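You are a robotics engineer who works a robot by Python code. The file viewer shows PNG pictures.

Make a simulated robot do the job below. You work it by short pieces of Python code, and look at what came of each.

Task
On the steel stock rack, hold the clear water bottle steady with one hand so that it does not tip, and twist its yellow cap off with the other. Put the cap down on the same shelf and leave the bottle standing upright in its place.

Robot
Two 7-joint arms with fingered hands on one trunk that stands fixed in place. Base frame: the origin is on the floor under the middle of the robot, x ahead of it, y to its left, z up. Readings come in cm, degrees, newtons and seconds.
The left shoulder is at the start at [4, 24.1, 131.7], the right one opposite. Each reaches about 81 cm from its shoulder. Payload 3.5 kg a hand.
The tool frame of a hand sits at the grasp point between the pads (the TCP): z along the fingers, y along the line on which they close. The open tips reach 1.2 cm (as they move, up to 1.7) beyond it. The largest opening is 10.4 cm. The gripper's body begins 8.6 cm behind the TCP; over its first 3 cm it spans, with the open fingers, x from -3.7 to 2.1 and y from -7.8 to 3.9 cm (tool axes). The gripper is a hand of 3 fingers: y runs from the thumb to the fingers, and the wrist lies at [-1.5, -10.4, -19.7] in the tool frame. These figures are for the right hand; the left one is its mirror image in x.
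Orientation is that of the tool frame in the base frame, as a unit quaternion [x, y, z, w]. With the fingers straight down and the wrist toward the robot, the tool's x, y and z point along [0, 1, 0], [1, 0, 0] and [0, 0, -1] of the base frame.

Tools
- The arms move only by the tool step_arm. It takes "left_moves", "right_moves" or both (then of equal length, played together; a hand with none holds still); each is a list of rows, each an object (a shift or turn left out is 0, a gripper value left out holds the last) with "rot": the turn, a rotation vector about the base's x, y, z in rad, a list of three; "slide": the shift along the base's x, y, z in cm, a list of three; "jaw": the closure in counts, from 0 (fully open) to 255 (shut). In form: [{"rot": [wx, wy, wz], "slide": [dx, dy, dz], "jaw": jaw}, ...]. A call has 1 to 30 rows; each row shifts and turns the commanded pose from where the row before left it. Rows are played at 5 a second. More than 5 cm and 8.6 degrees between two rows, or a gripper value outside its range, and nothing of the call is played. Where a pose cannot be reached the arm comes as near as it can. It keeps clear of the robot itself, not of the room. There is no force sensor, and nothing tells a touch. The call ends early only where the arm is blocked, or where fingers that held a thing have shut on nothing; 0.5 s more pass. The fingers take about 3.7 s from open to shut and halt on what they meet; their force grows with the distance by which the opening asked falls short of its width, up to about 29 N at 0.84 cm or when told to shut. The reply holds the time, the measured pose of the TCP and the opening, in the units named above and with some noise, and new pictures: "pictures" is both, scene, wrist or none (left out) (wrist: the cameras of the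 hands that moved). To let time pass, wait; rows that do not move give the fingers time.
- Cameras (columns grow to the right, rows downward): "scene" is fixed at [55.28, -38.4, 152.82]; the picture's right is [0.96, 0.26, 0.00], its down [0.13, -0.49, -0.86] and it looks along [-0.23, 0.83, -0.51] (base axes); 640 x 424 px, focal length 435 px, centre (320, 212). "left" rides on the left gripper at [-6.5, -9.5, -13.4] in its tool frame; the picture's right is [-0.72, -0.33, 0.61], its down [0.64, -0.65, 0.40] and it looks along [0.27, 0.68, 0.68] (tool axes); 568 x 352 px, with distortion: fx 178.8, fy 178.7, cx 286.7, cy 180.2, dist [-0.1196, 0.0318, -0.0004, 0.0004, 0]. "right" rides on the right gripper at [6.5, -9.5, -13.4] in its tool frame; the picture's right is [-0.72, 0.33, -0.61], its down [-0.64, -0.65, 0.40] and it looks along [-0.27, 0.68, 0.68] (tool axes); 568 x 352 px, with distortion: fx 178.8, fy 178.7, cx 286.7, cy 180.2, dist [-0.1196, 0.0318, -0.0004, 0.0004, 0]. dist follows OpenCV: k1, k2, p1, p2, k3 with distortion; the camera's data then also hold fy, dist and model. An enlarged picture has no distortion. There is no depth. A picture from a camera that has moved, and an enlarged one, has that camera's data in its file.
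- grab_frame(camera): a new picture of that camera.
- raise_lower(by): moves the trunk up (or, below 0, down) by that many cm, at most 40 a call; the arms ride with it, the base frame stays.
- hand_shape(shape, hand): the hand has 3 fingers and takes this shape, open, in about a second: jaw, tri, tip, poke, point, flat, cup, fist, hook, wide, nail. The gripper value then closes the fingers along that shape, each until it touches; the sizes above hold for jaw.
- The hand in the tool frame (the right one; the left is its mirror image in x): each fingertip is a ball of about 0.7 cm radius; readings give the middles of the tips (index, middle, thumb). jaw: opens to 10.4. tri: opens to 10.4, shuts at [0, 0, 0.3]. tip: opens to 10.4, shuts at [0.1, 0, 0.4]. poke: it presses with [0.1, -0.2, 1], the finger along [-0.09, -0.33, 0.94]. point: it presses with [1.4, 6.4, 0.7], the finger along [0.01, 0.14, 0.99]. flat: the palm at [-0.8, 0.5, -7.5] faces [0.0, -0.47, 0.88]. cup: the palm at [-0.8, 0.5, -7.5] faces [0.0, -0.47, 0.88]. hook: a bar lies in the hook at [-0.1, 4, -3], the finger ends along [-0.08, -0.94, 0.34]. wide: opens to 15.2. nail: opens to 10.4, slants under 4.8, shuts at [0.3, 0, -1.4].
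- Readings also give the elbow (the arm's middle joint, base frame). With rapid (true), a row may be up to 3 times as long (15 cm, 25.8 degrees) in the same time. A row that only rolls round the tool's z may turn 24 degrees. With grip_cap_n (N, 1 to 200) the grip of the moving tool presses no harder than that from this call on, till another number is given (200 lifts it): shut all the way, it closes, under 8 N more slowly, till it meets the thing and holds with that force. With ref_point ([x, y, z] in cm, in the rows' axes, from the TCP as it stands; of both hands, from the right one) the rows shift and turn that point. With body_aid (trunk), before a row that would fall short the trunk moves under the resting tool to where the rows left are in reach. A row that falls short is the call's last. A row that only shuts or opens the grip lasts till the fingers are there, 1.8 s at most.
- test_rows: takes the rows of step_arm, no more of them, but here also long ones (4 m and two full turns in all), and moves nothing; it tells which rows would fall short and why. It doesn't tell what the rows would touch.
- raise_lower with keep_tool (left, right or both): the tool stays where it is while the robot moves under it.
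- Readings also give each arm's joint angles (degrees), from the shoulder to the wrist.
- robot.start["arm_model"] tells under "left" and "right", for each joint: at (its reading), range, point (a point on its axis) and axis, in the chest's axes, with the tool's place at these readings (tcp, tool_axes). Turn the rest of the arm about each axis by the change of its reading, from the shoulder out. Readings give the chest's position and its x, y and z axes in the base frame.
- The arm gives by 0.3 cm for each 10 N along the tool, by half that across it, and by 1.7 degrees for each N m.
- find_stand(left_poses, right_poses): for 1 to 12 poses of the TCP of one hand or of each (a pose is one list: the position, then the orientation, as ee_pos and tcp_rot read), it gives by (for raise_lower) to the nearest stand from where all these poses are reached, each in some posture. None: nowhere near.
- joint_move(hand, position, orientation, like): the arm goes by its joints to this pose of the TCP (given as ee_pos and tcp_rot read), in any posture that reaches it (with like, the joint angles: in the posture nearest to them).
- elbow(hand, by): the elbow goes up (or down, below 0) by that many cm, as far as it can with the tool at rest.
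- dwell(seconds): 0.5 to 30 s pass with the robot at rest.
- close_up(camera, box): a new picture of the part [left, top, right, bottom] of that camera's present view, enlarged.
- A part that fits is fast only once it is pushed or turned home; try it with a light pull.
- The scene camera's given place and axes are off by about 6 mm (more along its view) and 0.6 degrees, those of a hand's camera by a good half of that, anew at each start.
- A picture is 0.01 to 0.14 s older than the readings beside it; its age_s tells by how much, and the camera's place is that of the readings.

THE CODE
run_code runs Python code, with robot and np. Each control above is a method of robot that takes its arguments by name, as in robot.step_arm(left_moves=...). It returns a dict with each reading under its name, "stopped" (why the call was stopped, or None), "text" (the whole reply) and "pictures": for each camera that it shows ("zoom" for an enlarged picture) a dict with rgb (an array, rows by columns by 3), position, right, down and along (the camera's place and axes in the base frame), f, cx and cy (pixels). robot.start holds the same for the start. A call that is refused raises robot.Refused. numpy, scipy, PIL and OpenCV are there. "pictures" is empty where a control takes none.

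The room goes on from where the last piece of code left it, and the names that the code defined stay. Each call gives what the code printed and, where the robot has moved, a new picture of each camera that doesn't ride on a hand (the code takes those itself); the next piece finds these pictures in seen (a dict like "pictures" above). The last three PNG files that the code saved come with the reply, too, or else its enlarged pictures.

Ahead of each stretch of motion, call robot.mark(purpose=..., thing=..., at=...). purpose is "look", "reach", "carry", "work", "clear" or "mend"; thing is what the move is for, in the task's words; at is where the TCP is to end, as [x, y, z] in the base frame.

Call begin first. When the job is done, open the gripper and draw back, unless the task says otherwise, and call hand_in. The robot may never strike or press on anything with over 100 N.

Request:
begin()

```text
The code runs in /workdir/runs/start0.
time_s: 0.0
left_ee_pos: [-0.21, 16.28, 64.12]
left_tcp_rot: [0.454, 0.796, -0.391, -0.083]
left_width: 10.38
left_shape: jaw
left_fingertips: [[-0.59, 5.94, 0.25], [1.1, 5.95, 0.4], [0.0, -5.89, 0.25]]
left_joint angles: [-38.4, 10.2, -10.1, 82.4, 26.0, -38.5, 29.1]
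left_elbow: [-13.86, 28.8, 107.69]
right_ee_pos: [27.77, 5.64, 138.25]
right_tcp_rot: [0.706, 0.708, 0.001, 0.0]
right_width: 10.39
right_shape: jaw
right_fingertips: [[0.52, 5.74, 0.34], [-1.16, 5.89, 0.42], [0.04, -5.86, 0.16]]
right_joint angles: [136.4, 1.9, -71.0, 102.8, -79.2, 107.1, -76.4]
right_elbow: [25.43, -22.3, 152.93]
trunk travel left (down, up): [-41.3, 34.1]
chest position: [1.98, -0.03, 131.98]
chest axes: [[0.9985, 0.0002, -0.0552], [-0.0002, 1.0, 0.0], [0.0552, 0.0, 0.9985]]
at 0 s; pictures: scene
```

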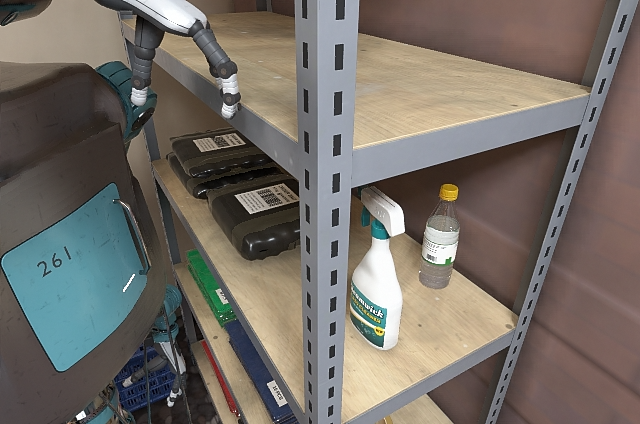

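```python
import numpy as np, json
from PIL import Image
print(robot.start.keys())
print(robot.start["arm_model"])
print({k:v for k,v in robot.start["pictures"]["scene"].items() if k!='rgb'})
P={}
for c in ['scene','left','right']:
    r=robot.grab_frame(camera=c)
    p=r['pictures'][c];P[c]=p
    print(c,{k:v for k,v in p.items() if k!='rgb'})
    im=Image.fromarray(p['rgb']); im.resize((im.width*2,im.height*2),Image.LANCZOS).save(c+'.png')
```

```text
dict_keys(['stopped', 'text', 'time_s', 'left_ee_pos', 'left_tcp_rot', 'left_width', 'left_shape', 'left_fingertips', 'left_joint angles', 'left_elbow', 'right_ee_pos', 'right_tcp_rot', 'right_width', 'right_shape', 'right_fingertips', 'right_joint angles', 'right_elbow', 'trunk travel left (down, up)', 'chest position', 'chest axes', 'pictures', 'arm_model'])
{'left': {'at': [-38.36, 10.18, -10.05, 82.44, 25.98, -38.53, 29.12], 'range': [[-66.0, 170.0], [-23.0, 147.0], [-147.0, 147.0], [2.0, 144.0], [-164.0, 164.0], [-115.0, 115.0], [-172.0, 172.0]], 'point': [[2.0, 17.35, 0.0], [2.0, 24.05, 0.0], [-3.53, 25.65, -6.98], [-14.26, 28.89, -25.1], [-10.35, 28.15, -33.58], [2.26, 25.36, -47.42], [2.59, 23.89, -52.71]], 'axis': [[0.0, -1.0, 0.0], [0.7842, 0.0, -0.6206], [0.6108, -0.1768, 0.7718], [-0.2449, -0.9691, -0.0282], [-0.666, 0.1471, 0.7313], [0.0885, -0.9579, 0.2732], [-0.0597, 0.2687, 0.9614]], 'slides': [False, False, False, False, False, False, False], 'tcp': [1.51, 16.3, -67.86], 'tool_axes': [[-0.5612, 0.7875, -0.2549], [0.6952, 0.2813, -0.6615], [-0.4492, -0.5484, -0.7053]]}, 'right': {'at': [136.39, 1.94, -70.97, 102.84, -79.23, 107.08, -76.43], 'range': [[-66.0, 170.0], [-23.0, 147.0], [-147.0, 147.0], [2.0, 144.0], [-164.0, 164.0], [-115.0, 115.0], [-172.0, 172.0]], 'point': [[2.0, -17.35, 0.0], [2.0, -24.05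, 0.0], [8.24, -24.36, 6.55], [22.17, -22.36, 22.54], [20.74, -13.58, 25.45], [13.89, 4.0, 26.98], [17.44, 4.01, 22.78]], 'axis': [[0.0, -1.0, 0.0], [0.7241, 0.0, -0.6897], [0.6893, -0.0338, 0.7237], [-0.6921, -0.3259, 0.644], [-0.3619, 0.9287, 0.0811], [-0.7429, -0.2348, -0.6269], [0.6446, 0.0017, -0.7645]], 'slides': [False, False, False, False, False, False, False], 'tcp': [25.4, 5.55, 7.86], 'tool_axes': [[-0.0012, 1.0, 0.0012], [0.9985, 0.0012, 0.0548], [0.0548, 0.0012, -0.9985]]}}
{'position': array([ 55.28, -38.4 , 152.82]), 'right': array([0.9648, 0.2632, 0.    ]), 'down': array([ 0.1343, -0.4922, -0.86  ]), 'along': array([-0.2263,  0.8297, -0.5102]), 'f': 435.0, 'cx': 320.0, 'cy': 212.0, 'age_s': 0.11}
scene {'position': array([ 55.28, -38.4 , 152.82]), 'right': array([0.9648, 0.2632, 0.    ]), 'down': array([ 0.1343, -0.4922, -0.86  ]), 'along': array([-0.2263,  0.8297, -0.5102]), 'f': 435.0, 'cx': 320.0, 'cy': 212.0, 'age_s': 0.11}
left {'position': array([ 3.75, 15.86, 81.31]), 'right': array([-0.0998, -0.9946, -0.0286]), 'down': array([-0.9943,  0.0987,  0.0382]), 'along': array([-0.0352,  0.0323, -0.9989]), 'f': 178.8, 'cx': 286.7, 'cy': 180.2, 'fy': 178.7, 'dist': array([-0.1196,  0.0318, -0.0004,  0.0004,  0.    ]), 'model': 'radial', 'age_s': 0.028}
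right {'position': array([ 18.42,  12.08, 151.69]), 'right': array([ 0.3286, -0.72  ,  0.6113]), 'down': array([-0.6522, -0.641 , -0.4045]), 'along': array([ 0.6832, -0.2657, -0.6802]), 'f': 178.8, 'cx': 286.7, 'cy': 180.2, 'fy': 178.7, 'dist': array([-0.1196,  0.0318, -0.0004,  0.0004,  0.    ]), 'model': 'radial', 'age_s': 0.037}
at 0 s; pictures: scene.png, left.png, right.png
```

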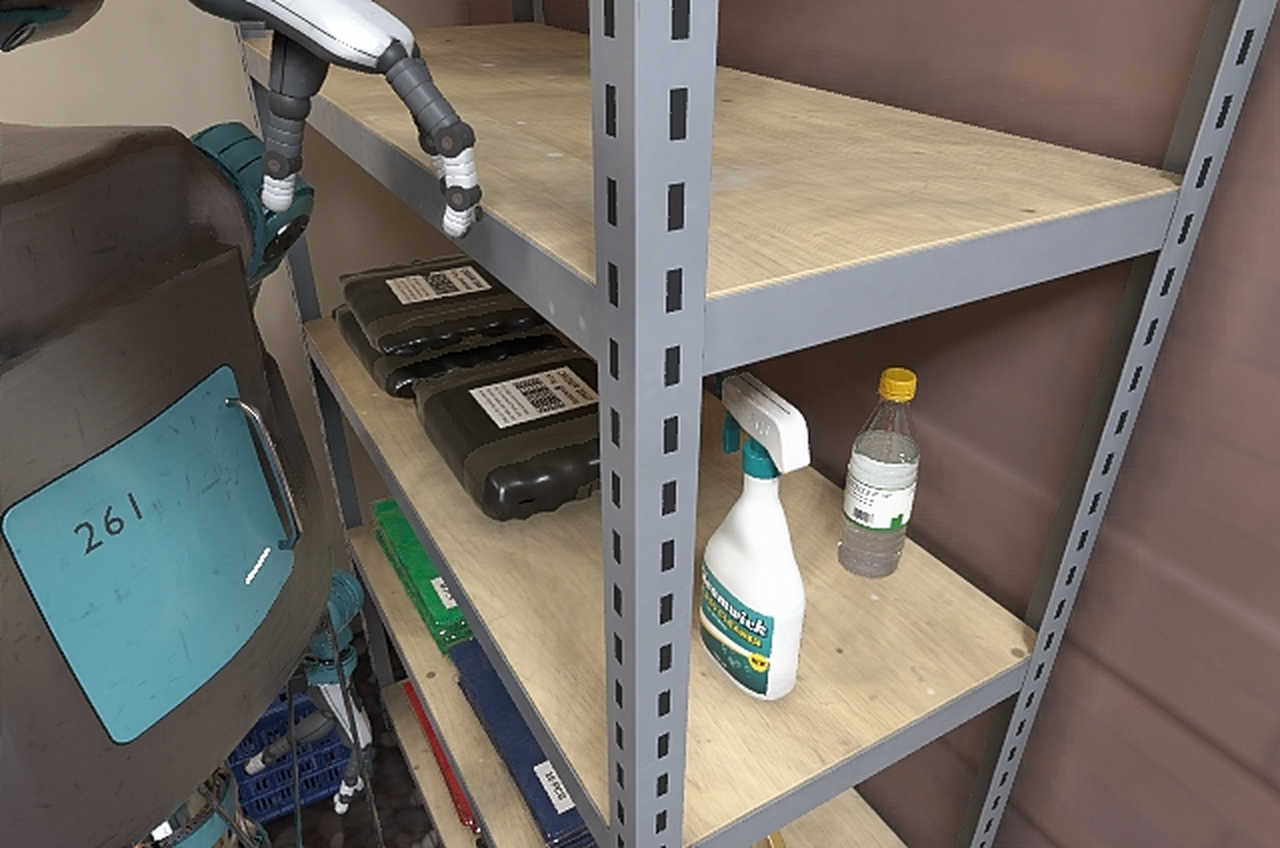

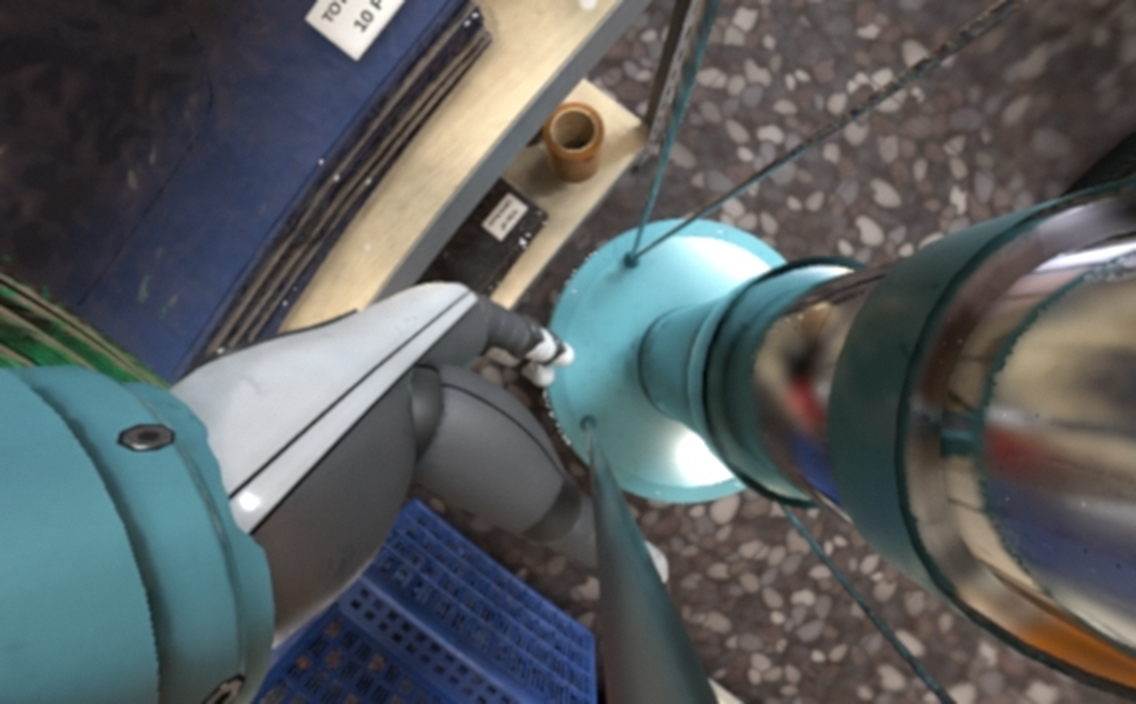

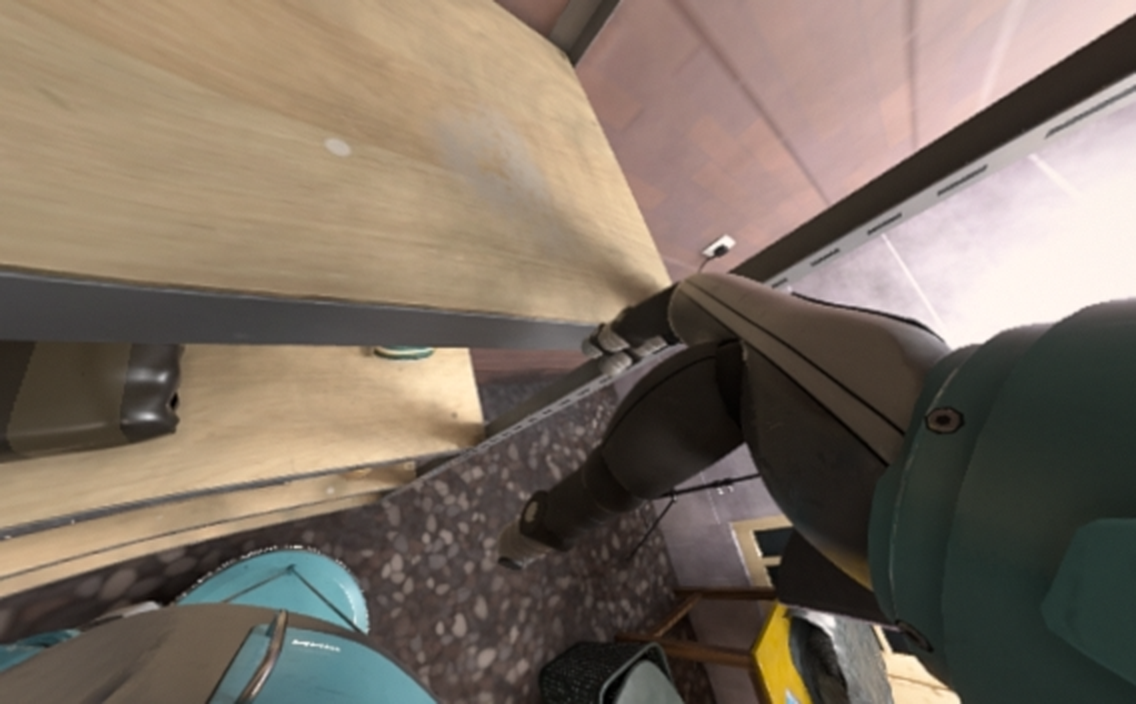

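```python
import cv2
from scipy.spatial.transform import Rotation as Rot
def ray(p,u,v):
    if 'dist' in p and p['dist'] is not None and np.any(p['dist']):
        K=np.array([[p['f'],0,p['cx']],[0,p.get('fy',p['f']),p['cy']],[0,0,1]])
        xy=cv2.undistortPointsIter(np.array([[[u,v]]],float),K,np.array(p['dist']),None,None,(3,100,1e-9))[0,0]
    else: xy=[(u-p['cx'])/p['f'],(v-p['cy'])/p.get('fy',p['f'])]
    d=xy[0]*np.array(p['right'])+xy[1]*np.array(p['down'])+np.array(p['along'])
    return np.array(p['position'],float),d/np.linalg.norm(d)
def proj(p,X):
    X=np.atleast_2d(X)-p['position']
    x=X@p['right'];y=X@p['down'];z=X@p['along']
    x=x/z;y=y/z
    if 'dist' in p and p['dist'] is not None:
        k1,k2,p1,p2,k3=p['dist'];r2=x*x+y*y;f=1+k1*r2+k2*r2*r2+k3*r2**3
        x,y=x*f+2*p1*x*y+p2*(r2+2*x*x),y*f+p1*(r2+2*y*y)+2*p2*x*y
    return np.c_[x*p['f']+p['cx'],y*p.get('fy',p['f'])+p['cy']]
def tri(*rs):
    A=np.zeros((3,3));b=np.zeros(3)
    for o,d in rs:
        M=np.eye(3)-np.outer(d,d);A+=M;b+=M@o
    X=np.linalg.solve(A,b)
    return X,[float(np.linalg.norm(np.cross(X-o,d))) for o,d in rs]
def onz(p,u,v,z):
    o,d=ray(p,u,v);return o+d*(z-o[2])/d[2]
def zoom(c,box,name):
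    r=robot.close_up(camera=c,box=box);p=r['pictures']['zoom'];Image.fromarray(p['rgb']).save(name+'.png')
    print(name,p['rgb'].shape,{k:v for k,v in p.items() if k!='rgb'});return p
np.set_printoptions(precision=2,suppress=True,linewidth=150)
Z1=zoom('scene',[350,170,530,300],'z1')
Z2=zoom('scene',[280,160,560,424],'z2')
Z3=zoom('right',[140,120,340,270],'z3')
```

```text
z1 (424, 640, 3) {'position': array([ 55.28, -38.4 , 152.82]), 'right': array([0.96, 0.26, 0.  ]), 'down': array([ 0.13, -0.49, -0.86]), 'along': array([-0.23,  0.83, -0.51]), 'f': 1418.7, 'cx': -71.4, 'cy': 137.0, 'age_s': 0.11}
z2 (424, 640, 3) {'position': array([ 55.28, -38.4 , 152.82]), 'right': array([0.96, 0.26, 0.  ]), 'down': array([ 0.13, -0.49, -0.86]), 'along': array([-0.23,  0.83, -0.51]), 'f': 698.6, 'cx': 159.4, 'cy': 83.5, 'age_s': 0.11}
z3 (351, 568, 3) {'position': array([ 18.42,  12.08, 151.69]), 'right': array([ 0.33, -0.72,  0.61]), 'down': array([-0.65, -0.64, -0.4 ]), 'along': array([ 0.68, -0.27, -0.68]), 'f': 380.0, 'cx': 397.5, 'cy': 139.6, 'age_s': 0.037}
at 0 s; pictures: z1.png, z2.png, z3.png
```

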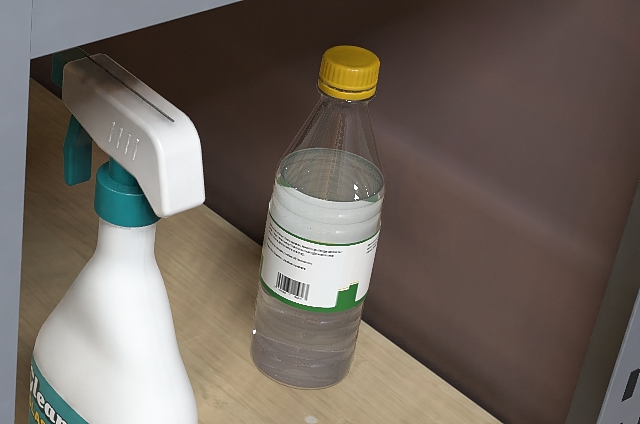

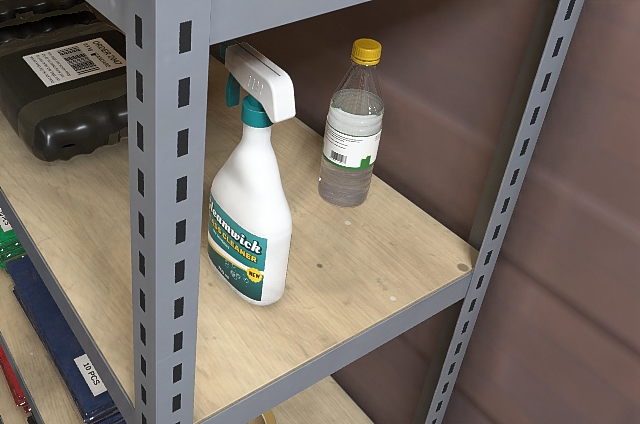

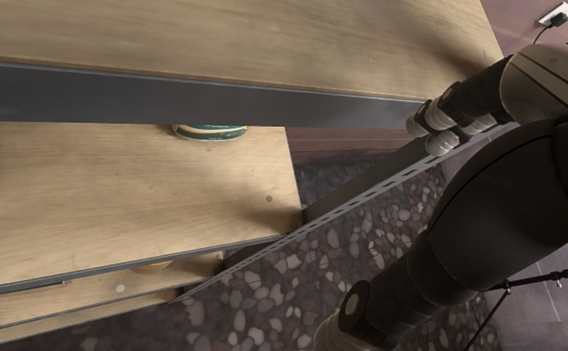

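```python
S=P['scene'];Rr=P['right'];Lf=P['left']
def t2(a,b): return tri(ray(S,a[0]/2,a[1]/2),ray(Rr,b[0]/2,b[1]/2))
print('dot',t2((555,154),(337,147)),t2((521,123),(337,147)))
print('corner',t2((1181,180),(573,65)))
print('hole',t2((527,502),(174,400)))
for z in [128,130,132,134,136]:
    print(z,'front edge scene',onz(S,595/2,288/2,z),onz(S,330/2,100/2,z),'right',onz(Rr,0,268/2,z),onz(Rr,300/2,294/2,z),onz(Rr,580/2,322/2,z))
    print(z,'side edge scene',onz(S,708/2,299/2,z),onz(S,1178/2,186/2,z),'right',onz(Rr,575/2,68/2,z),onz(Rr,668/2,280/2,z))
for z in [86,88,90,92,94,96,98]:
    print(z,'front edge scene',onz(S,305/2,330/2,z),onz(S,607/2,826/2,z),'right',onz(Rr,0,530/2,z),onz(Rr,250/2,482/2,z),onz(Rr,478/2,443/2,z))
    print(z,'side edge scene',onz(S,690/2,845/2,z),onz(S,1030/2,657/2,z),'right',onz(Rr,469/2,349/2,z),onz(Rr,485/2,425/2,z))
```

```text
dot (array([ 32.32,  22.81, 137.56]), [0.34384114055286646, 0.3438411405528438]) (array([ 30.32,  21.27, 139.78]), [0.14336165332586195, 0.14336165332586767])
corner (array([ 74.3 ,  25.67, 137.57]), [0.019055778419163696, 0.019055778419182056])
hole (array([24.5 , 31.28, 98.9 ]), [0.6993241355250539, 0.6993241355250523])
128 front edge scene [ 35.65  20.59 128.  ] [-25.76  81.73 128.  ] right [ 22.75  28.92 128.  ] [ 30.09  21.84 128.  ] [ 47.19   4.12 128.  ]
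128 side edge scene [ 44.35  20.72 128.  ] [ 85.39  63.35 128.  ] right [111.55  34.   128.  ] [ 69.83  -5.39 128.  ]
130 front edge scene [ 37.23  15.83 130.  ] [-19.23  72.05 130.  ] right [ 22.39  27.5  130.  ] [ 29.11  21.02 130.  ] [ 44.76   4.8  130.  ]
130 side edge scene [ 45.24  15.96 130.  ] [ 82.97  55.15 130.  ] right [103.69  32.15 130.  ] [ 65.49  -3.91 130.  ]
132 front edge scene [ 38.81  11.08 132.  ] [-12.7   62.37 132.  ] right [ 22.02  26.08 132.  ] [ 28.12  20.19 132.  ] [ 42.33   5.47 132.  ]
132 side edge scene [ 46.12  11.19 132.  ] [ 80.54  46.95 132.  ] right [ 95.83  30.3  132.  ] [ 61.15  -2.44 132.  ]
134 front edge scene [ 40.39   6.33 134.  ] [ -6.17  52.69 134.  ] right [ 21.65  24.66 134.  ] [ 27.14  19.37 134.  ] [ 39.9    6.14 134.  ]
134 side edge scene [ 47.     6.43 134.  ] [ 78.11  38.75 134.  ] right [ 87.96  28.45 134.  ] [ 56.81  -0.96 134.  ]
136 front edge scene [ 41.98   1.57 136.  ] [  0.36  43.01 136.  ] right [ 21.29  23.23 136.  ] [ 26.15  18.54 136.  ] [ 37.47   6.81 136.  ]
136 side edge scene [ 47.88   1.67 136.  ] [ 75.69  30.55 136.  ] right [ 80.1  26.6 136. ] [ 52.47   0.51 136.  ]
86 front edge scene [-42.77  86.75  86.  ] [40.49  5.21 86.  ] right [11.32 33.86 86.  ] [23.34 21.79 86.  ] [49.22 -3.36 86.  ]
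86 side edge scene [47.64  5.36 86.  ] [77.13 35.22 86.  ] right [65.48  9.55 86.  ] [53.31 -2.61 86.  ]
88 front edge scene [-39.84  83.    88.  ] [40.94  3.9  88.  ] right [11.53 33.2  88.  ] [23.19 21.49 88.  ] [48.28 -2.89 88.  ]
88 side edge scene [47.87  4.05 88.  ] [76.48 33.02 88.  ] right [64.05  9.63 88.  ] [52.24 -2.16 88.  ]
90 front edge scene [-36.9   79.26  90.  ] [41.38  2.6  90.  ] right [11.75 32.53 90.  ] [23.04 21.2  90.  ] [47.34 -2.42 90.  ]
90 side edge scene [48.1   2.74 90.  ] [75.82 30.81 90.  ] right [62.62  9.71 90.  ] [51.18 -1.72 90.  ]
92 front edge scene [-33.97  75.51  92.  ] [41.82  1.29 92.  ] right [11.96 31.87 92.  ] [22.89 20.9  92.  ] [46.4  -1.95 92.  ]
92 side edge scene [48.33  1.43 92.  ] [75.17 28.61 92.  ] right [61.19  9.78 92.  ] [50.12 -1.27 92.  ]
94 front edge scene [-31.03  71.77  94.  ] [42.26 -0.01 94.  ] right [12.18 31.21 94.  ] [22.74 20.61 94.  ] [45.47 -1.48 94.  ]
94 side edge scene [48.56  0.12 94.  ] [74.52 26.4  94.  ] right [59.75  9.86 94.  ] [49.06 -0.82 94.  ]
96 front edge scene [-28.1   68.02  96.  ] [42.71 -1.32 96.  ] right [12.4  30.54 96.  ] [22.59 20.31 96.  ] [44.53 -1.01 96.  ]
96 side edge scene [48.79 -1.19 96.  ] [73.86 24.2  96.  ] right [58.32  9.94 96.  ] [48.   -0.37 96.  ]
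98 front edge scene [-25.16  64.27  98.  ] [43.15 -2.62 98.  ] right [12.61 29.88 98.  ] [22.44 20.02 98.  ] [43.59 -0.54 98.  ]
98 side edge scene [49.02 -2.5  98.  ] [73.21 22.   98.  ] right [56.89 10.01 98.  ] [46.93  0.07 98.  ]
at 0 s; pictures: none, as the robot has not moved
```

```python
Z4=zoom('scene',[395,178,500,248],'z4')
Z5=zoom('scene',[385,228,490,298],'z5')
Z6=zoom('scene',[120,100,340,280],'z6')
```

```text
z4 (424, 640, 3) {'position': array([ 55.28, -38.4 , 152.82]), 'right': array([0.96, 0.26, 0.  ]), 'down': array([ 0.13, -0.49, -0.86]), 'along': array([-0.23,  0.83, -0.51]), 'f': 2634.7, 'cx': -452.3, 'cy': 205.9, 'age_s': 0.11}
z5 (424, 640, 3) {'position': array([ 55.28, -38.4 , 152.82]), 'right': array([0.96, 0.26, 0.  ]), 'down': array([ 0.13, -0.49, -0.86]), 'along': array([-0.23,  0.83, -0.51]), 'f': 2634.7, 'cx': -391.7, 'cy': -96.9, 'age_s': 0.11}
z6 (424, 640, 3) {'position': array([ 55.28, -38.4 , 152.82]), 'right': array([0.96, 0.26, 0.  ]), 'down': array([ 0.13, -0.49, -0.86]), 'along': array([-0.23,  0.83, -0.51]), 'f': 1024.6, 'cx': 532.0, 'cy': 263.8, 'age_s': 0.11}
at 0 s; pictures: z4.png, z5.png, z6.png
```

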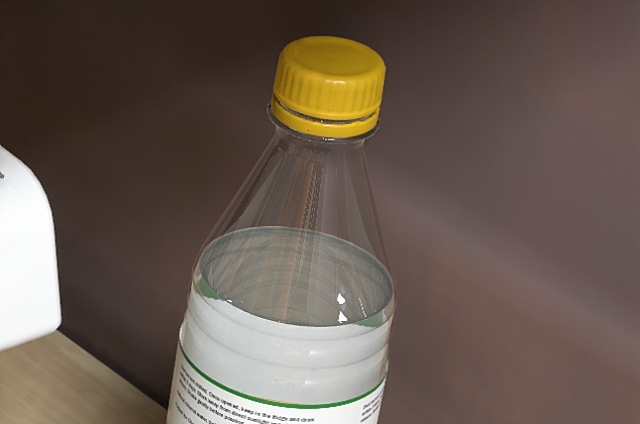

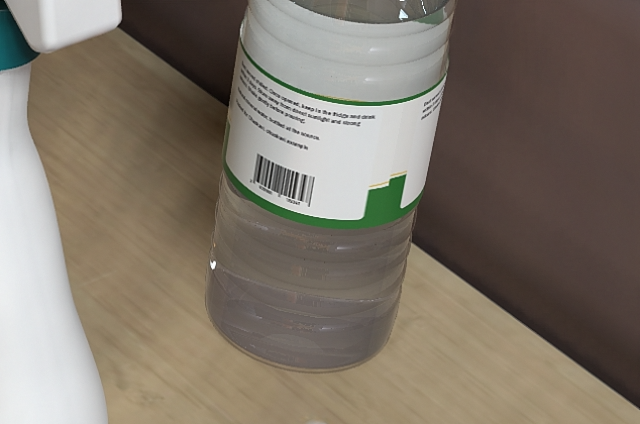

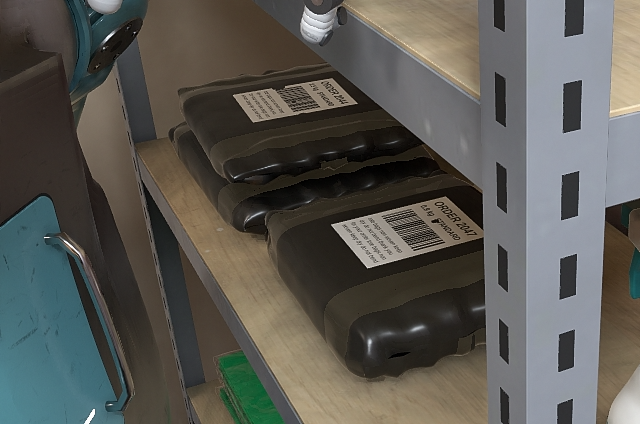

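```python
q=np.sqrt(.5)
def rk(X): X=np.array(X,float);return np.array([(X[...,0]+X[...,1])*q,(X[...,1]-X[...,0])*q,X[...,2]]).T
def bs(d,s,z): return np.array([(d-s)*q,(d+s)*q,z])
def onvert(p,u,v,xy):
    o,d=ray(p,u,v);t=((np.array(xy[:2])-o[:2])@d[:2])/(d[:2]@d[:2]);return o+t*d
for zs in [94,95,96]:
    B=onz(Z5,298,309,zs+0.3);print('base',B,rk(B),'front',onz(Z5,305,372,zs+.3))
    T=onvert(Z4,331,57,B);print('top',T,rk(T))
    dist=(T-S['position'])@S['along'];print('cap dia',109/2634.7*dist, 'body',200/2634.7*((B+[0,0,9]-S['position'])@S['along']))
    print('cap bottom',onvert(Z4,326,96,B),'ring',onvert(Z4,324,112,B),'water',onvert(Z4,296,277,B))
zs=95
for n,(u,v) in dict(sp1=(770,700),sp2=(703,640),sp3=(797,682),sp4=(735,682),back1=(812,468),back2=(1035,630),pk1=(500,521),pk2=(598,495),pk3=(425,430),pk4=(400,398),fl=(305,325),f2=(607,826),side=(690,845),side2=(1030,657)).items():
    print(n,rk(onz(S,u/2,v/2,zs)))
for n,(u,v) in dict(sp1=(376,355),sp2=(405,361),sp3=(433,355),pk1=(175,433),pk2=(182,350),pk3=(0,462),f1=(0,530),f2=(250,482),f3=(478,443),s1=(469,349),s2=(485,425)).items():
    print('R',n,rk(onz(Rr,u/2,v/2,zs)))
sb=onz(S,750/2,655/2,zs);print(sb,rk(sb))
print('spray neck',rk(onvert(S,762/2,460/2,sb)),'top',rk(onvert(S,768/2,395/2,sb)))
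for z in [120,122,124]:
    print(rk(onz(S,725/2,372/2,z)),rk(onz(S,803/2,420/2,z)))
print('parcel top',[rk(onz(S,u/2,v/2,103)) for u,v in [(490,470),(598,445),(420,385),(560,345)]])
```

```text
base [59.56 36.52 94.3 ] [ 67.93 -16.29  94.3 ] front [59.93 33.22 94.3 ]
top [ 59.52  36.52 115.86] [ 67.91 -16.26 115.86]
cap dia 3.312003542590076 body 6.562903179387225
cap bottom [ 59.57  36.52 114.53] ring [ 59.59  36.52 113.97] water [ 59.6   36.51 107.98]
base [59.48 35.24 95.3 ] [ 66.98 -17.14  95.3 ] front [59.85 31.99 95.3 ]
top [ 59.45  35.24 116.5 ] [ 66.95 -17.12 116.5 ]
cap dia 3.255407446510272 body 6.444798829025119
cap bottom [ 59.49  35.24 115.18] ring [ 59.51  35.24 114.64] water [ 59.52  35.23 108.75]
base [59.41 33.96 96.3 ] [ 66.02 -18.    96.3 ] front [59.77 30.77 96.3 ]
top [ 59.37  33.96 117.13] [ 66.   -17.97 117.13]
cap dia 3.1988113504304687 body 6.326694478663015
cap bottom [ 59.42  33.96 115.84] ring [ 59.44  33.95 115.3 ] water [ 59.45  33.95 109.51]
sp1 [ 47.09 -26.96  95.  ]
sp2 [ 46.03 -18.24  95.  ]
sp3 [ 50.34 -26.51  95.  ]
sp4 [ 45.67 -23.84  95.  ]
back1 [73.08 -0.85 95.  ]
back2 [ 73.58 -32.5   95.  ]
pk1 [36.62  7.9  95.  ]
pk2 [48.21  6.93 95.  ]
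pk3 [35.5 30.8 95. ]
pk4 [35.17 40.78 95.  ]
fl [28.92 72.32 95.  ]
f2 [ 29.57 -30.51  95.  ]
side [ 34.04 -34.8   95.  ]
side2 [ 70.35 -34.57  95.  ]
R sp1 [ 47.47 -18.12  95.  ]
R sp2 [ 46.38 -22.6   95.  ]
R sp3 [ 47.49 -27.59  95.  ]
R pk1 [37.5   5.13 95.  ]
R pk2 [48.13  5.12 95.  ]
R pk3 [36.57 14.12 95.  ]
R f1 [30.52 13.14 95.  ]
R f2 [30.5  -1.56 95.  ]
R f3 [ 30.94 -32.7   95.  ]
R s1 [ 48.74 -34.74  95.  ]
R s2 [ 33.89 -34.74  95.  ]
[49.91 18.93 95.  ] [ 48.67 -21.9   95.  ]
spray neck [ 48.35 -21.64 115.87] top [ 48.38 -21.66 121.64]
[ 49.61 -14.4  120.  ] [ 50.22 -23.73 120.  ]
[ 47.31 -17.56 122.  ] [ 47.89 -26.32 122.  ]
[ 45.02 -20.72 124.  ] [ 45.55 -28.91 124.  ]
parcel top [array([ 35.57,   6.27, 103.  ]), array([ 47.46,   5.07, 103.  ]), array([ 35.01,  27.98, 103.  ]), array([ 54.57,  29.75, 103.  ])]
at 0 s; pictures: none, as the robot has not moved
```

```python
AM=robot.start['arm_model']
CH=(np.array(robot.start['chest position']),np.array(robot.start['chest axes']).T)
def rodr(a,t):
    K=np.array([[0,-a[2],a[1]],[a[2],0,-a[0]],[-a[1],a[0],0]]);return np.eye(3)+np.sin(t)*K+(1-np.cos(t))*K@K
for h in AM:
    AM[h]['P']=np.array(AM[h]['point']);A=np.array(AM[h]['axis']);AM[h]['A']=A/np.linalg.norm(A,axis=1)[:,None]
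def fk(h,qs,ch=None):
    ch=ch or CH;m=AM[h];R=ch[1].copy();t=ch[0].copy();pts=[];axs=[]
    for i in range(7):
        p=m['P'][i];a=m['A'][i];pts.append(R@p+t);axs.append(R@a)
        Ri=rodr(a,np.radians(qs[i]-m['at'][i]));t=t+R@(p-Ri@p);R=R@Ri
    return R@np.array(m['tcp'])+t,R@np.array(m['tool_axes']).T,np.array(pts),np.array(axs)
for h in AM:
    p,R,pts,_=fk(h,robot.start[h+'_joint angles']);print(p,Rot.from_matrix(R).as_quat(),robot.start[h+'_ee_pos'],robot.start[h+'_tcp_rot']);print(pts)
    p,R,pts,ax=fk(h,[0]*7);print('zero',p,R,pts,ax)
def quat(y,z):
    z=np.array(z,float);z/=np.linalg.norm(z);y=np.array(y,float);y-=z*(y@z);y/=np.linalg.norm(y);return Rot.from_matrix(np.c_[np.cross(y,z),y,z]).as_quat()
for x in [80,84,88,92,100]:
  for z in [120,105,90]:
    qq=quat([np.sin(.48),-np.cos(.48),0],[np.cos(.48),np.sin(.48),0])
    try: print(x,z,robot.find_stand(right_poses=[[x,-24,z]+list(map(float,qq))])['text'])
    except Exception as e: print(e)
```

```text
[-0.34 16.26 64.13] [ 0.45  0.8  -0.39 -0.08] [-0.21, 16.28, 64.12] [0.454, 0.796, -0.391, -0.083]
[[  3.97  17.32 131.87]
 [  3.97  24.02 131.87]
 [ -1.94  25.62 125.21]
 [-13.67  28.87 107.72]
 [-10.24  28.12  99.03]
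 [  1.56  25.32  84.5 ]
 [  1.59  23.85  79.2 ]]
zero [-3.97 22.52 52.14] [[-0.    0.76 -0.64]
 [ 1.    0.   -0.  ]
 [ 0.   -0.64 -0.76]] [[  3.97  17.32 131.87]
 [  3.97  24.02 131.87]
 [  3.47  24.02 122.84]
 [  5.17  24.02 101.6 ]
 [  1.81  24.03  92.86]
 [  0.77  24.02  73.95]
 [  0.47  24.03  68.46]] [[ 0.   -1.    0.  ]
 [ 1.    0.   -0.06]
 [ 0.06 -0.    1.  ]
 [ 0.   -1.   -0.  ]
 [ 0.06  0.    1.  ]
 [ 0.   -1.   -0.  ]
 [ 0.06 -0.    1.  ]]
[ 27.77   5.53 138.41] [ 0.71  0.71 -0.   -0.  ] [27.77, 5.64, 138.25] [0.706, 0.708, 0.001, 0.0]
[[  3.98 -17.38 131.87]
 [  3.98 -24.08 131.87]
 [ 10.57 -24.38 138.07]
 [ 25.36 -22.36 153.26]
 [ 24.1  -13.58 156.25]
 [ 17.34   4.   158.14]
 [ 20.65   4.   153.75]]
zero [ -3.96 -22.57  52.15] [[-0.    0.76 -0.64]
 [ 1.    0.   -0.  ]
 [-0.   -0.64 -0.76]] [[  3.98 -17.38 131.87]
 [  3.98 -24.08 131.87]
 [  3.48 -24.08 122.83]
 [  5.19 -24.09 101.6 ]
 [  1.83 -24.09  92.86]
 [  0.79 -24.09  73.96]
 [  0.48 -24.08  68.47]] [[ 0.   -1.    0.  ]
 [-1.   -0.    0.06]
 [-0.06  0.   -1.  ]
 [ 0.   -1.   -0.  ]
 [-0.06  0.   -1.  ]
 [ 0.   -1.    0.  ]
 [-0.06 -0.   -1.  ]]
80 120 by: -30.0
80 105 by: -30.0
80 90 by: -30.0
84 120 by: -30.0
84 105 by: -40.0
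84 90 by: -40.0
88 120 by: -30.0
88 105 by: -40.0
88 90 by: -40.0
92 120 by: None
92 105 by: -40.0
92 90 by: -40.0
100 120 by: None
100 105 by: None
100 90 by: None
at 0 s; pictures: scene
```

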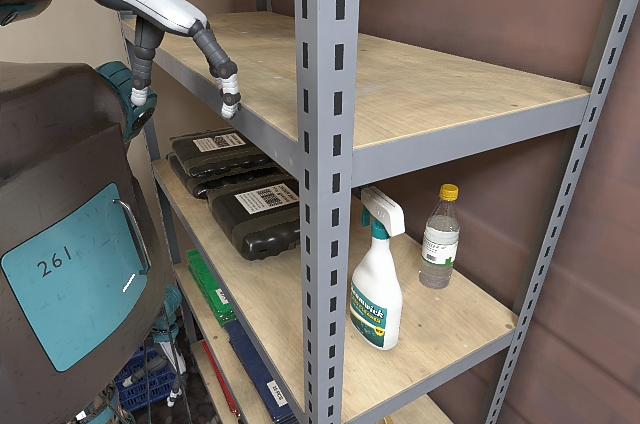

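```python
ST=dict(robot.start)
def cur(h): return np.array(ST[h+'_ee_pos']),Rot.from_quat(ST[h+'_tcp_rot'])
def row(p0,R0,p1,R1,jaw=None):
    r={'slide':[float(v) for v in np.array(p1)-p0],'rot':[float(v) for v in (R1*R0.inv()).as_rotvec()]}
    if jaw is not None:r['jaw']=int(jaw)
    return r
p0,R0=cur('left')
r=robot.test_rows(left_moves=[{'slide':[0,8,15]}]);print(r)
p0,R0=cur('right')
a=np.radians(45+28)
R1=Rot.from_quat(quat([np.sin(a),-np.cos(a),0],[np.cos(a),np.sin(a),0]))
r=robot.test_rows(right_moves=[row(p0,R0,[59.5,35.2,110],R1)]);print(r)
print(robot.find_stand(right_poses=[[59.5,35.2,110]+list(map(float,R1.as_quat()))]))
print('handle low',t2((287,545),(283,615)))
print('glint',t2((258,565),(315,643)))
print('panel corner',t2((296,555),(270,624)),t2((115,745),(385,650)))
Z7=zoom('scene',[0,200,320,424],'z7')
Z8=zoom('right',[0,220,240,352],'z8')
Z9=zoom('left',[0,0,568,352],'z9')
```

```text
{'stopped': None, 'text': 'every row is in reach\nleft fingertips at the last pose, as now bent (base frame): [[3.8, 25.3, 74.8], [2.8, 26.6, 74.4], [-4.2, 22.5, 83.0]]', 'every row is in reach': '', 'left fingertips at the last pose, as now bent (base frame)': [[3.8, 25.3, 74.8], [2.8, 26.6, 74.4], [-4.2, 22.5, 83.0]], 'pictures': {}}
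{'stopped': None, 'text': 'right hand would fall short: row 1 (row 1: joint 2, 5 at its end (1 is at the shoulder); short by 12.5 cm and 23.0 degrees; no clear posture reaches the last pose from here; with body_aid the robot looks for a place from which the rows are in reach)\nright fingertips at the last pose, as now bent (base frame): [[65.1, 33.7, 110.6], [65.3, 33.8, 108.9], [53.9, 37.0, 110.1]]', 'right hand would fall short': 'row 1 (row 1: joint 2, 5 at its end (1 is at the shoulder); short by 12.5 cm and 23.0 degrees; no clear posture reaches the last pose from here; with body_aid the robot looks for a place from which the rows are in reach)', 'right fingertips at the last pose, as now bent (base frame)': [[65.1, 33.7, 110.6], [65.3, 33.8, 108.9], [53.9, 37.0, 110.1]], 'pictures': {}}
{'stopped': None, 'text': 'by: None', 'by': None, 'pictures': {}}
handle low (array([ 13.88,   8.15, 108.45]), [0.9013570023101591, 0.9013570023101594])
glint (array([ 13.43,   4.72, 108.93]), [0.6124728375480247, 0.6124728375480214])
panel corner (array([ 13.26,   8.75, 106.7 ]), [0.37916127874275324, 0.37916127874275013]) (array([ 12.13,  -6.  , 101.63]), [4.0893769080126505, 4.089376908012648])
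z7 (424, 640, 3) {'position': array([ 55.28, -38.4 , 152.82]), 'right': array([0.96, 0.26, 0.  ]), 'down': array([ 0.13, -0.49, -0.86]), 'along': array([-0.23,  0.83, -0.51]), 'f': 823.3, 'cx': 605.7, 'cy': 22.7, 'age_s': 0.11}
z8 (351, 568, 3) {'position': array([ 18.42,  12.08, 151.69]), 'right': array([ 0.33, -0.72,  0.61]), 'down': array([-0.65, -0.64, -0.4 ]), 'along': array([ 0.68, -0.27, -0.68]), 'f': 388.3, 'cx': 670.8, 'cy': -78.4, 'age_s': 0.037}
z9 (351, 568, 3) {'position': array([ 3.75, 15.86, 81.31]), 'right': array([-0.1 , -0.99, -0.03]), 'down': array([-0.99,  0.1 ,  0.04]), 'along': array([-0.04,  0.03, -1.  ]), 'f': 160.8, 'cx': 286.2, 'cy': 179.9, 'age_s': 0.028}
at 0 s; pictures: scene, z7.png, z8.png, z9.png
```

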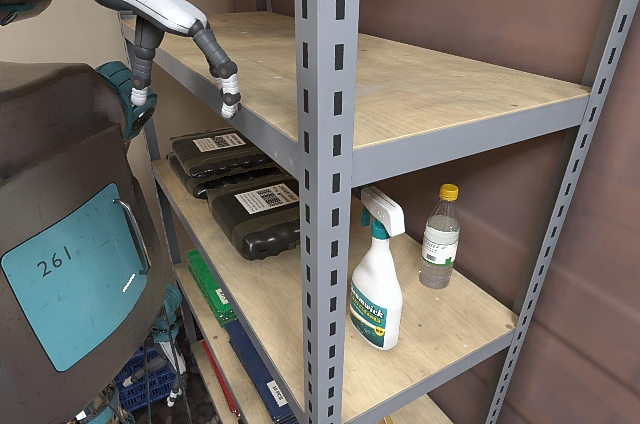

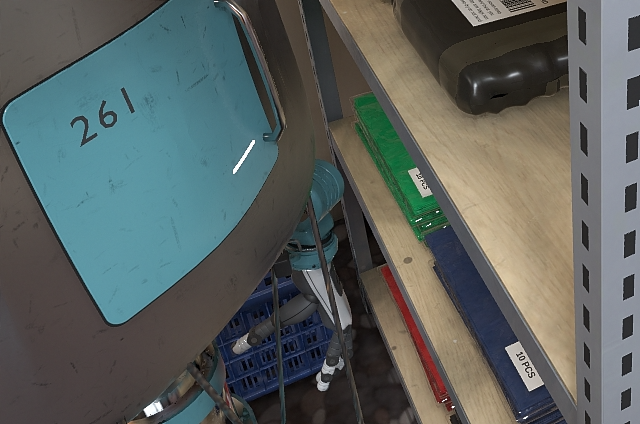

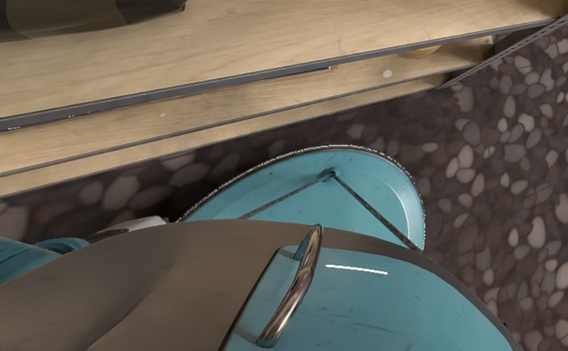

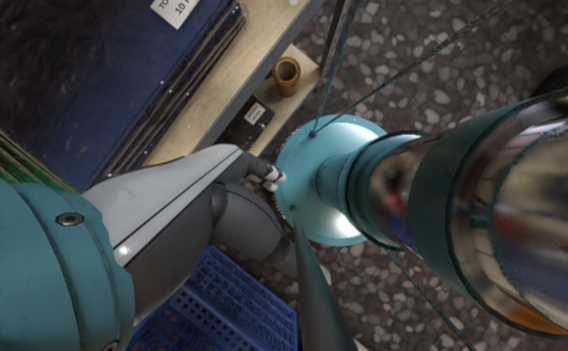

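```python
def onrk(p,u,v,ax,val):
    o,d=ray(p,u,v);o=rk(o);d=rk(d);return o+d*(val-o[ax])/d[ax]
print('wall',rk(onz(Z3,300,166,0)),rk(onz(Z3,380,160,0)))
print('upper beam front top/bot',onrk(Z6,480,118,0,30.3),onrk(Z6,480,187,0,30.3),onrk(Z3,100,70,0,30.3),onrk(Z3,100,122,0,30.3))
print('side beam',onrk(S,706/2,300/2,1,-34.8),onrk(S,703/2,377/2,1,-34.8),onrk(S,1020/2,662/2,1,-34.8),onrk(S,1018/2,695/2,1,-34.8))
print('post',onrk(S,597/2,300/2,0,30),onrk(S,640/2,300/2,0,30),onrk(S,640/2,300/2,1,-35),onrk(S,706/2,300/2,1,-35))
print('post low',onrk(S,609/2,800/2,0,30),onrk(S,638/2,800/2,0,30),onrk(S,638/2,800/2,1,-35),onrk(S,684/2,800/2,1,-35))
print('left post',onrk(Z6,133,143,0,30),onrk(Z6,115,60,0,30))
print('lower shelf edge (left cam)',onrk(Z9,235,150,0,30.3),onrk(Z9,310,30,0,30.3),onrk(Z9,250,150,0,30.3), onrk(Z9,320,85,0,30.3))
print('parcel1 top',[onrk(Z6,u,v,1,7) for u,v in [(352,322),(480,282)]],[onrk(Z6,u,v,0,37) for u,v in [(325,300),(268,215)]])
print('parcel1 far corner',[rk(onz(Z6,445,175,z)) for z in (101,102,103)])
print('parcel2',[onrk(Z6,u,v,0,36) for u,v in [(240,232),(232,185),(222,162),(180,90),(170,130)]])
print('shoulder',proj(S,[[4,24,131.9],[4,24,137.9],[10,24,131.9],[4,30,131.9]])*2)
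print('head',[ray(S,u/2,v/2)[0]+ray(S,u/2,v/2)[1]*38.4/ray(S,u/2,v/2)[1][1] for u,v in [(78,2),(60,35),(0,52),(0,122),(130,125)]])
print('hand',[ (cur('right')[1].inv().apply(ray(S,u/2,v/2)[0]+ray(S,u/2,v/2)[1]*(38.4+5.0)/ray(S,u/2,v/2)[1][1]-cur('right')[0])) for u,v in [(458,224),(460,198),(455,138),(402,65),(400,30),(277,200),(283,165),(290,100),(300,50),(340,65)]])
Z10=zoom('scene',[60,0,270,140],'z10')
```

```text
wall [ 74.64 -88.67   0.  ] [  75.35 -136.71    0.  ]
upper beam front top/bot [ 30.3  -29.61 135.81] [ 30.3  -29.42 132.44] [ 30.3   -5.66 137.75] [ 30.3   -5.91 133.73]
side beam [ 33.46 -34.8  137.04] [ 33.47 -34.8  132.97] [ 68.59 -34.8   95.49] [ 69.92 -34.8   90.6 ]
post [ 30.   -30.34 136.14] [ 30.   -34.63 137.69] [ 29.79 -35.   137.87] [ 33.32 -35.   137.14]
post low [ 30.   -30.1   97.19] [ 30.   -34.37 102.3 ] [ 29.64 -35.   103.3 ] [ 33.22 -35.   100.85]
left post [30.   85.17 90.43] [ 30.    85.27 103.26]
lower shelf edge (left cam) [30.3  13.35 36.07] [ 30.3  -18.02  45.28] [30.3  11.2  24.65] [ 30.3  -34.     0.53]
parcel1 top [array([ 35.46,   7.  , 102.19]), array([ 48.18,   7.  , 102.45])] [array([37.  , 19.75, 96.9 ]), array([37.  , 38.17, 98.11])]
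parcel1 far corner [array([ 56.52,  32.15, 101.  ]), array([ 55.66,  30.25, 102.  ]), array([ 54.8 ,  28.35, 103.  ])]
parcel2 [array([36.  , 49.77, 90.62]), array([36.  , 49.89, 97.13]), array([36.  , 53.49, 98.77]), array([ 36.  ,  73.17, 101.64]), array([36.  , 87.94, 90.21])]
shoulder [[251.69 193.62]
 [234.95 120.45]
 [313.72 198.96]
 [293.54 175.62]]
head [array([ 16.19,   0.  , 148.84]), array([ 14.45,   0.  , 147.3 ]), array([ 10.22,   0.  , 146.36]), array([  8.52,   0.  , 142.75]), array([ 17.18,   0.  , 143.06])]
hand [array([-0.66,  5.07,  0.71]), array([-0.65,  5.36, -0.78]), array([-0.65,  5.45, -4.01]), array([-0.64,  2.87, -7.55]), array([-0.64,  3.02, -9.22]), array([-0.62, -6.5 ,  0.22]), array([-0.62, -5.59, -1.87]), array([-0.62, -4.27, -5.49]), array([-0.62, -3.05, -8.08]), array([-0.63, -0.79, -7.42])]
z10 (424, 640, 3) {'position': array([ 55.28, -38.4 , 152.82]), 'right': array([0.96, 0.26, 0.  ]), 'down': array([ 0.13, -0.49, -0.86]), 'along': array([-0.23,  0.83, -0.51]), 'f': 1317.3, 'cx': 789.4, 'cy': 642.1, 'age_s': 0.11}
at 0 s; pictures: z10.png
```

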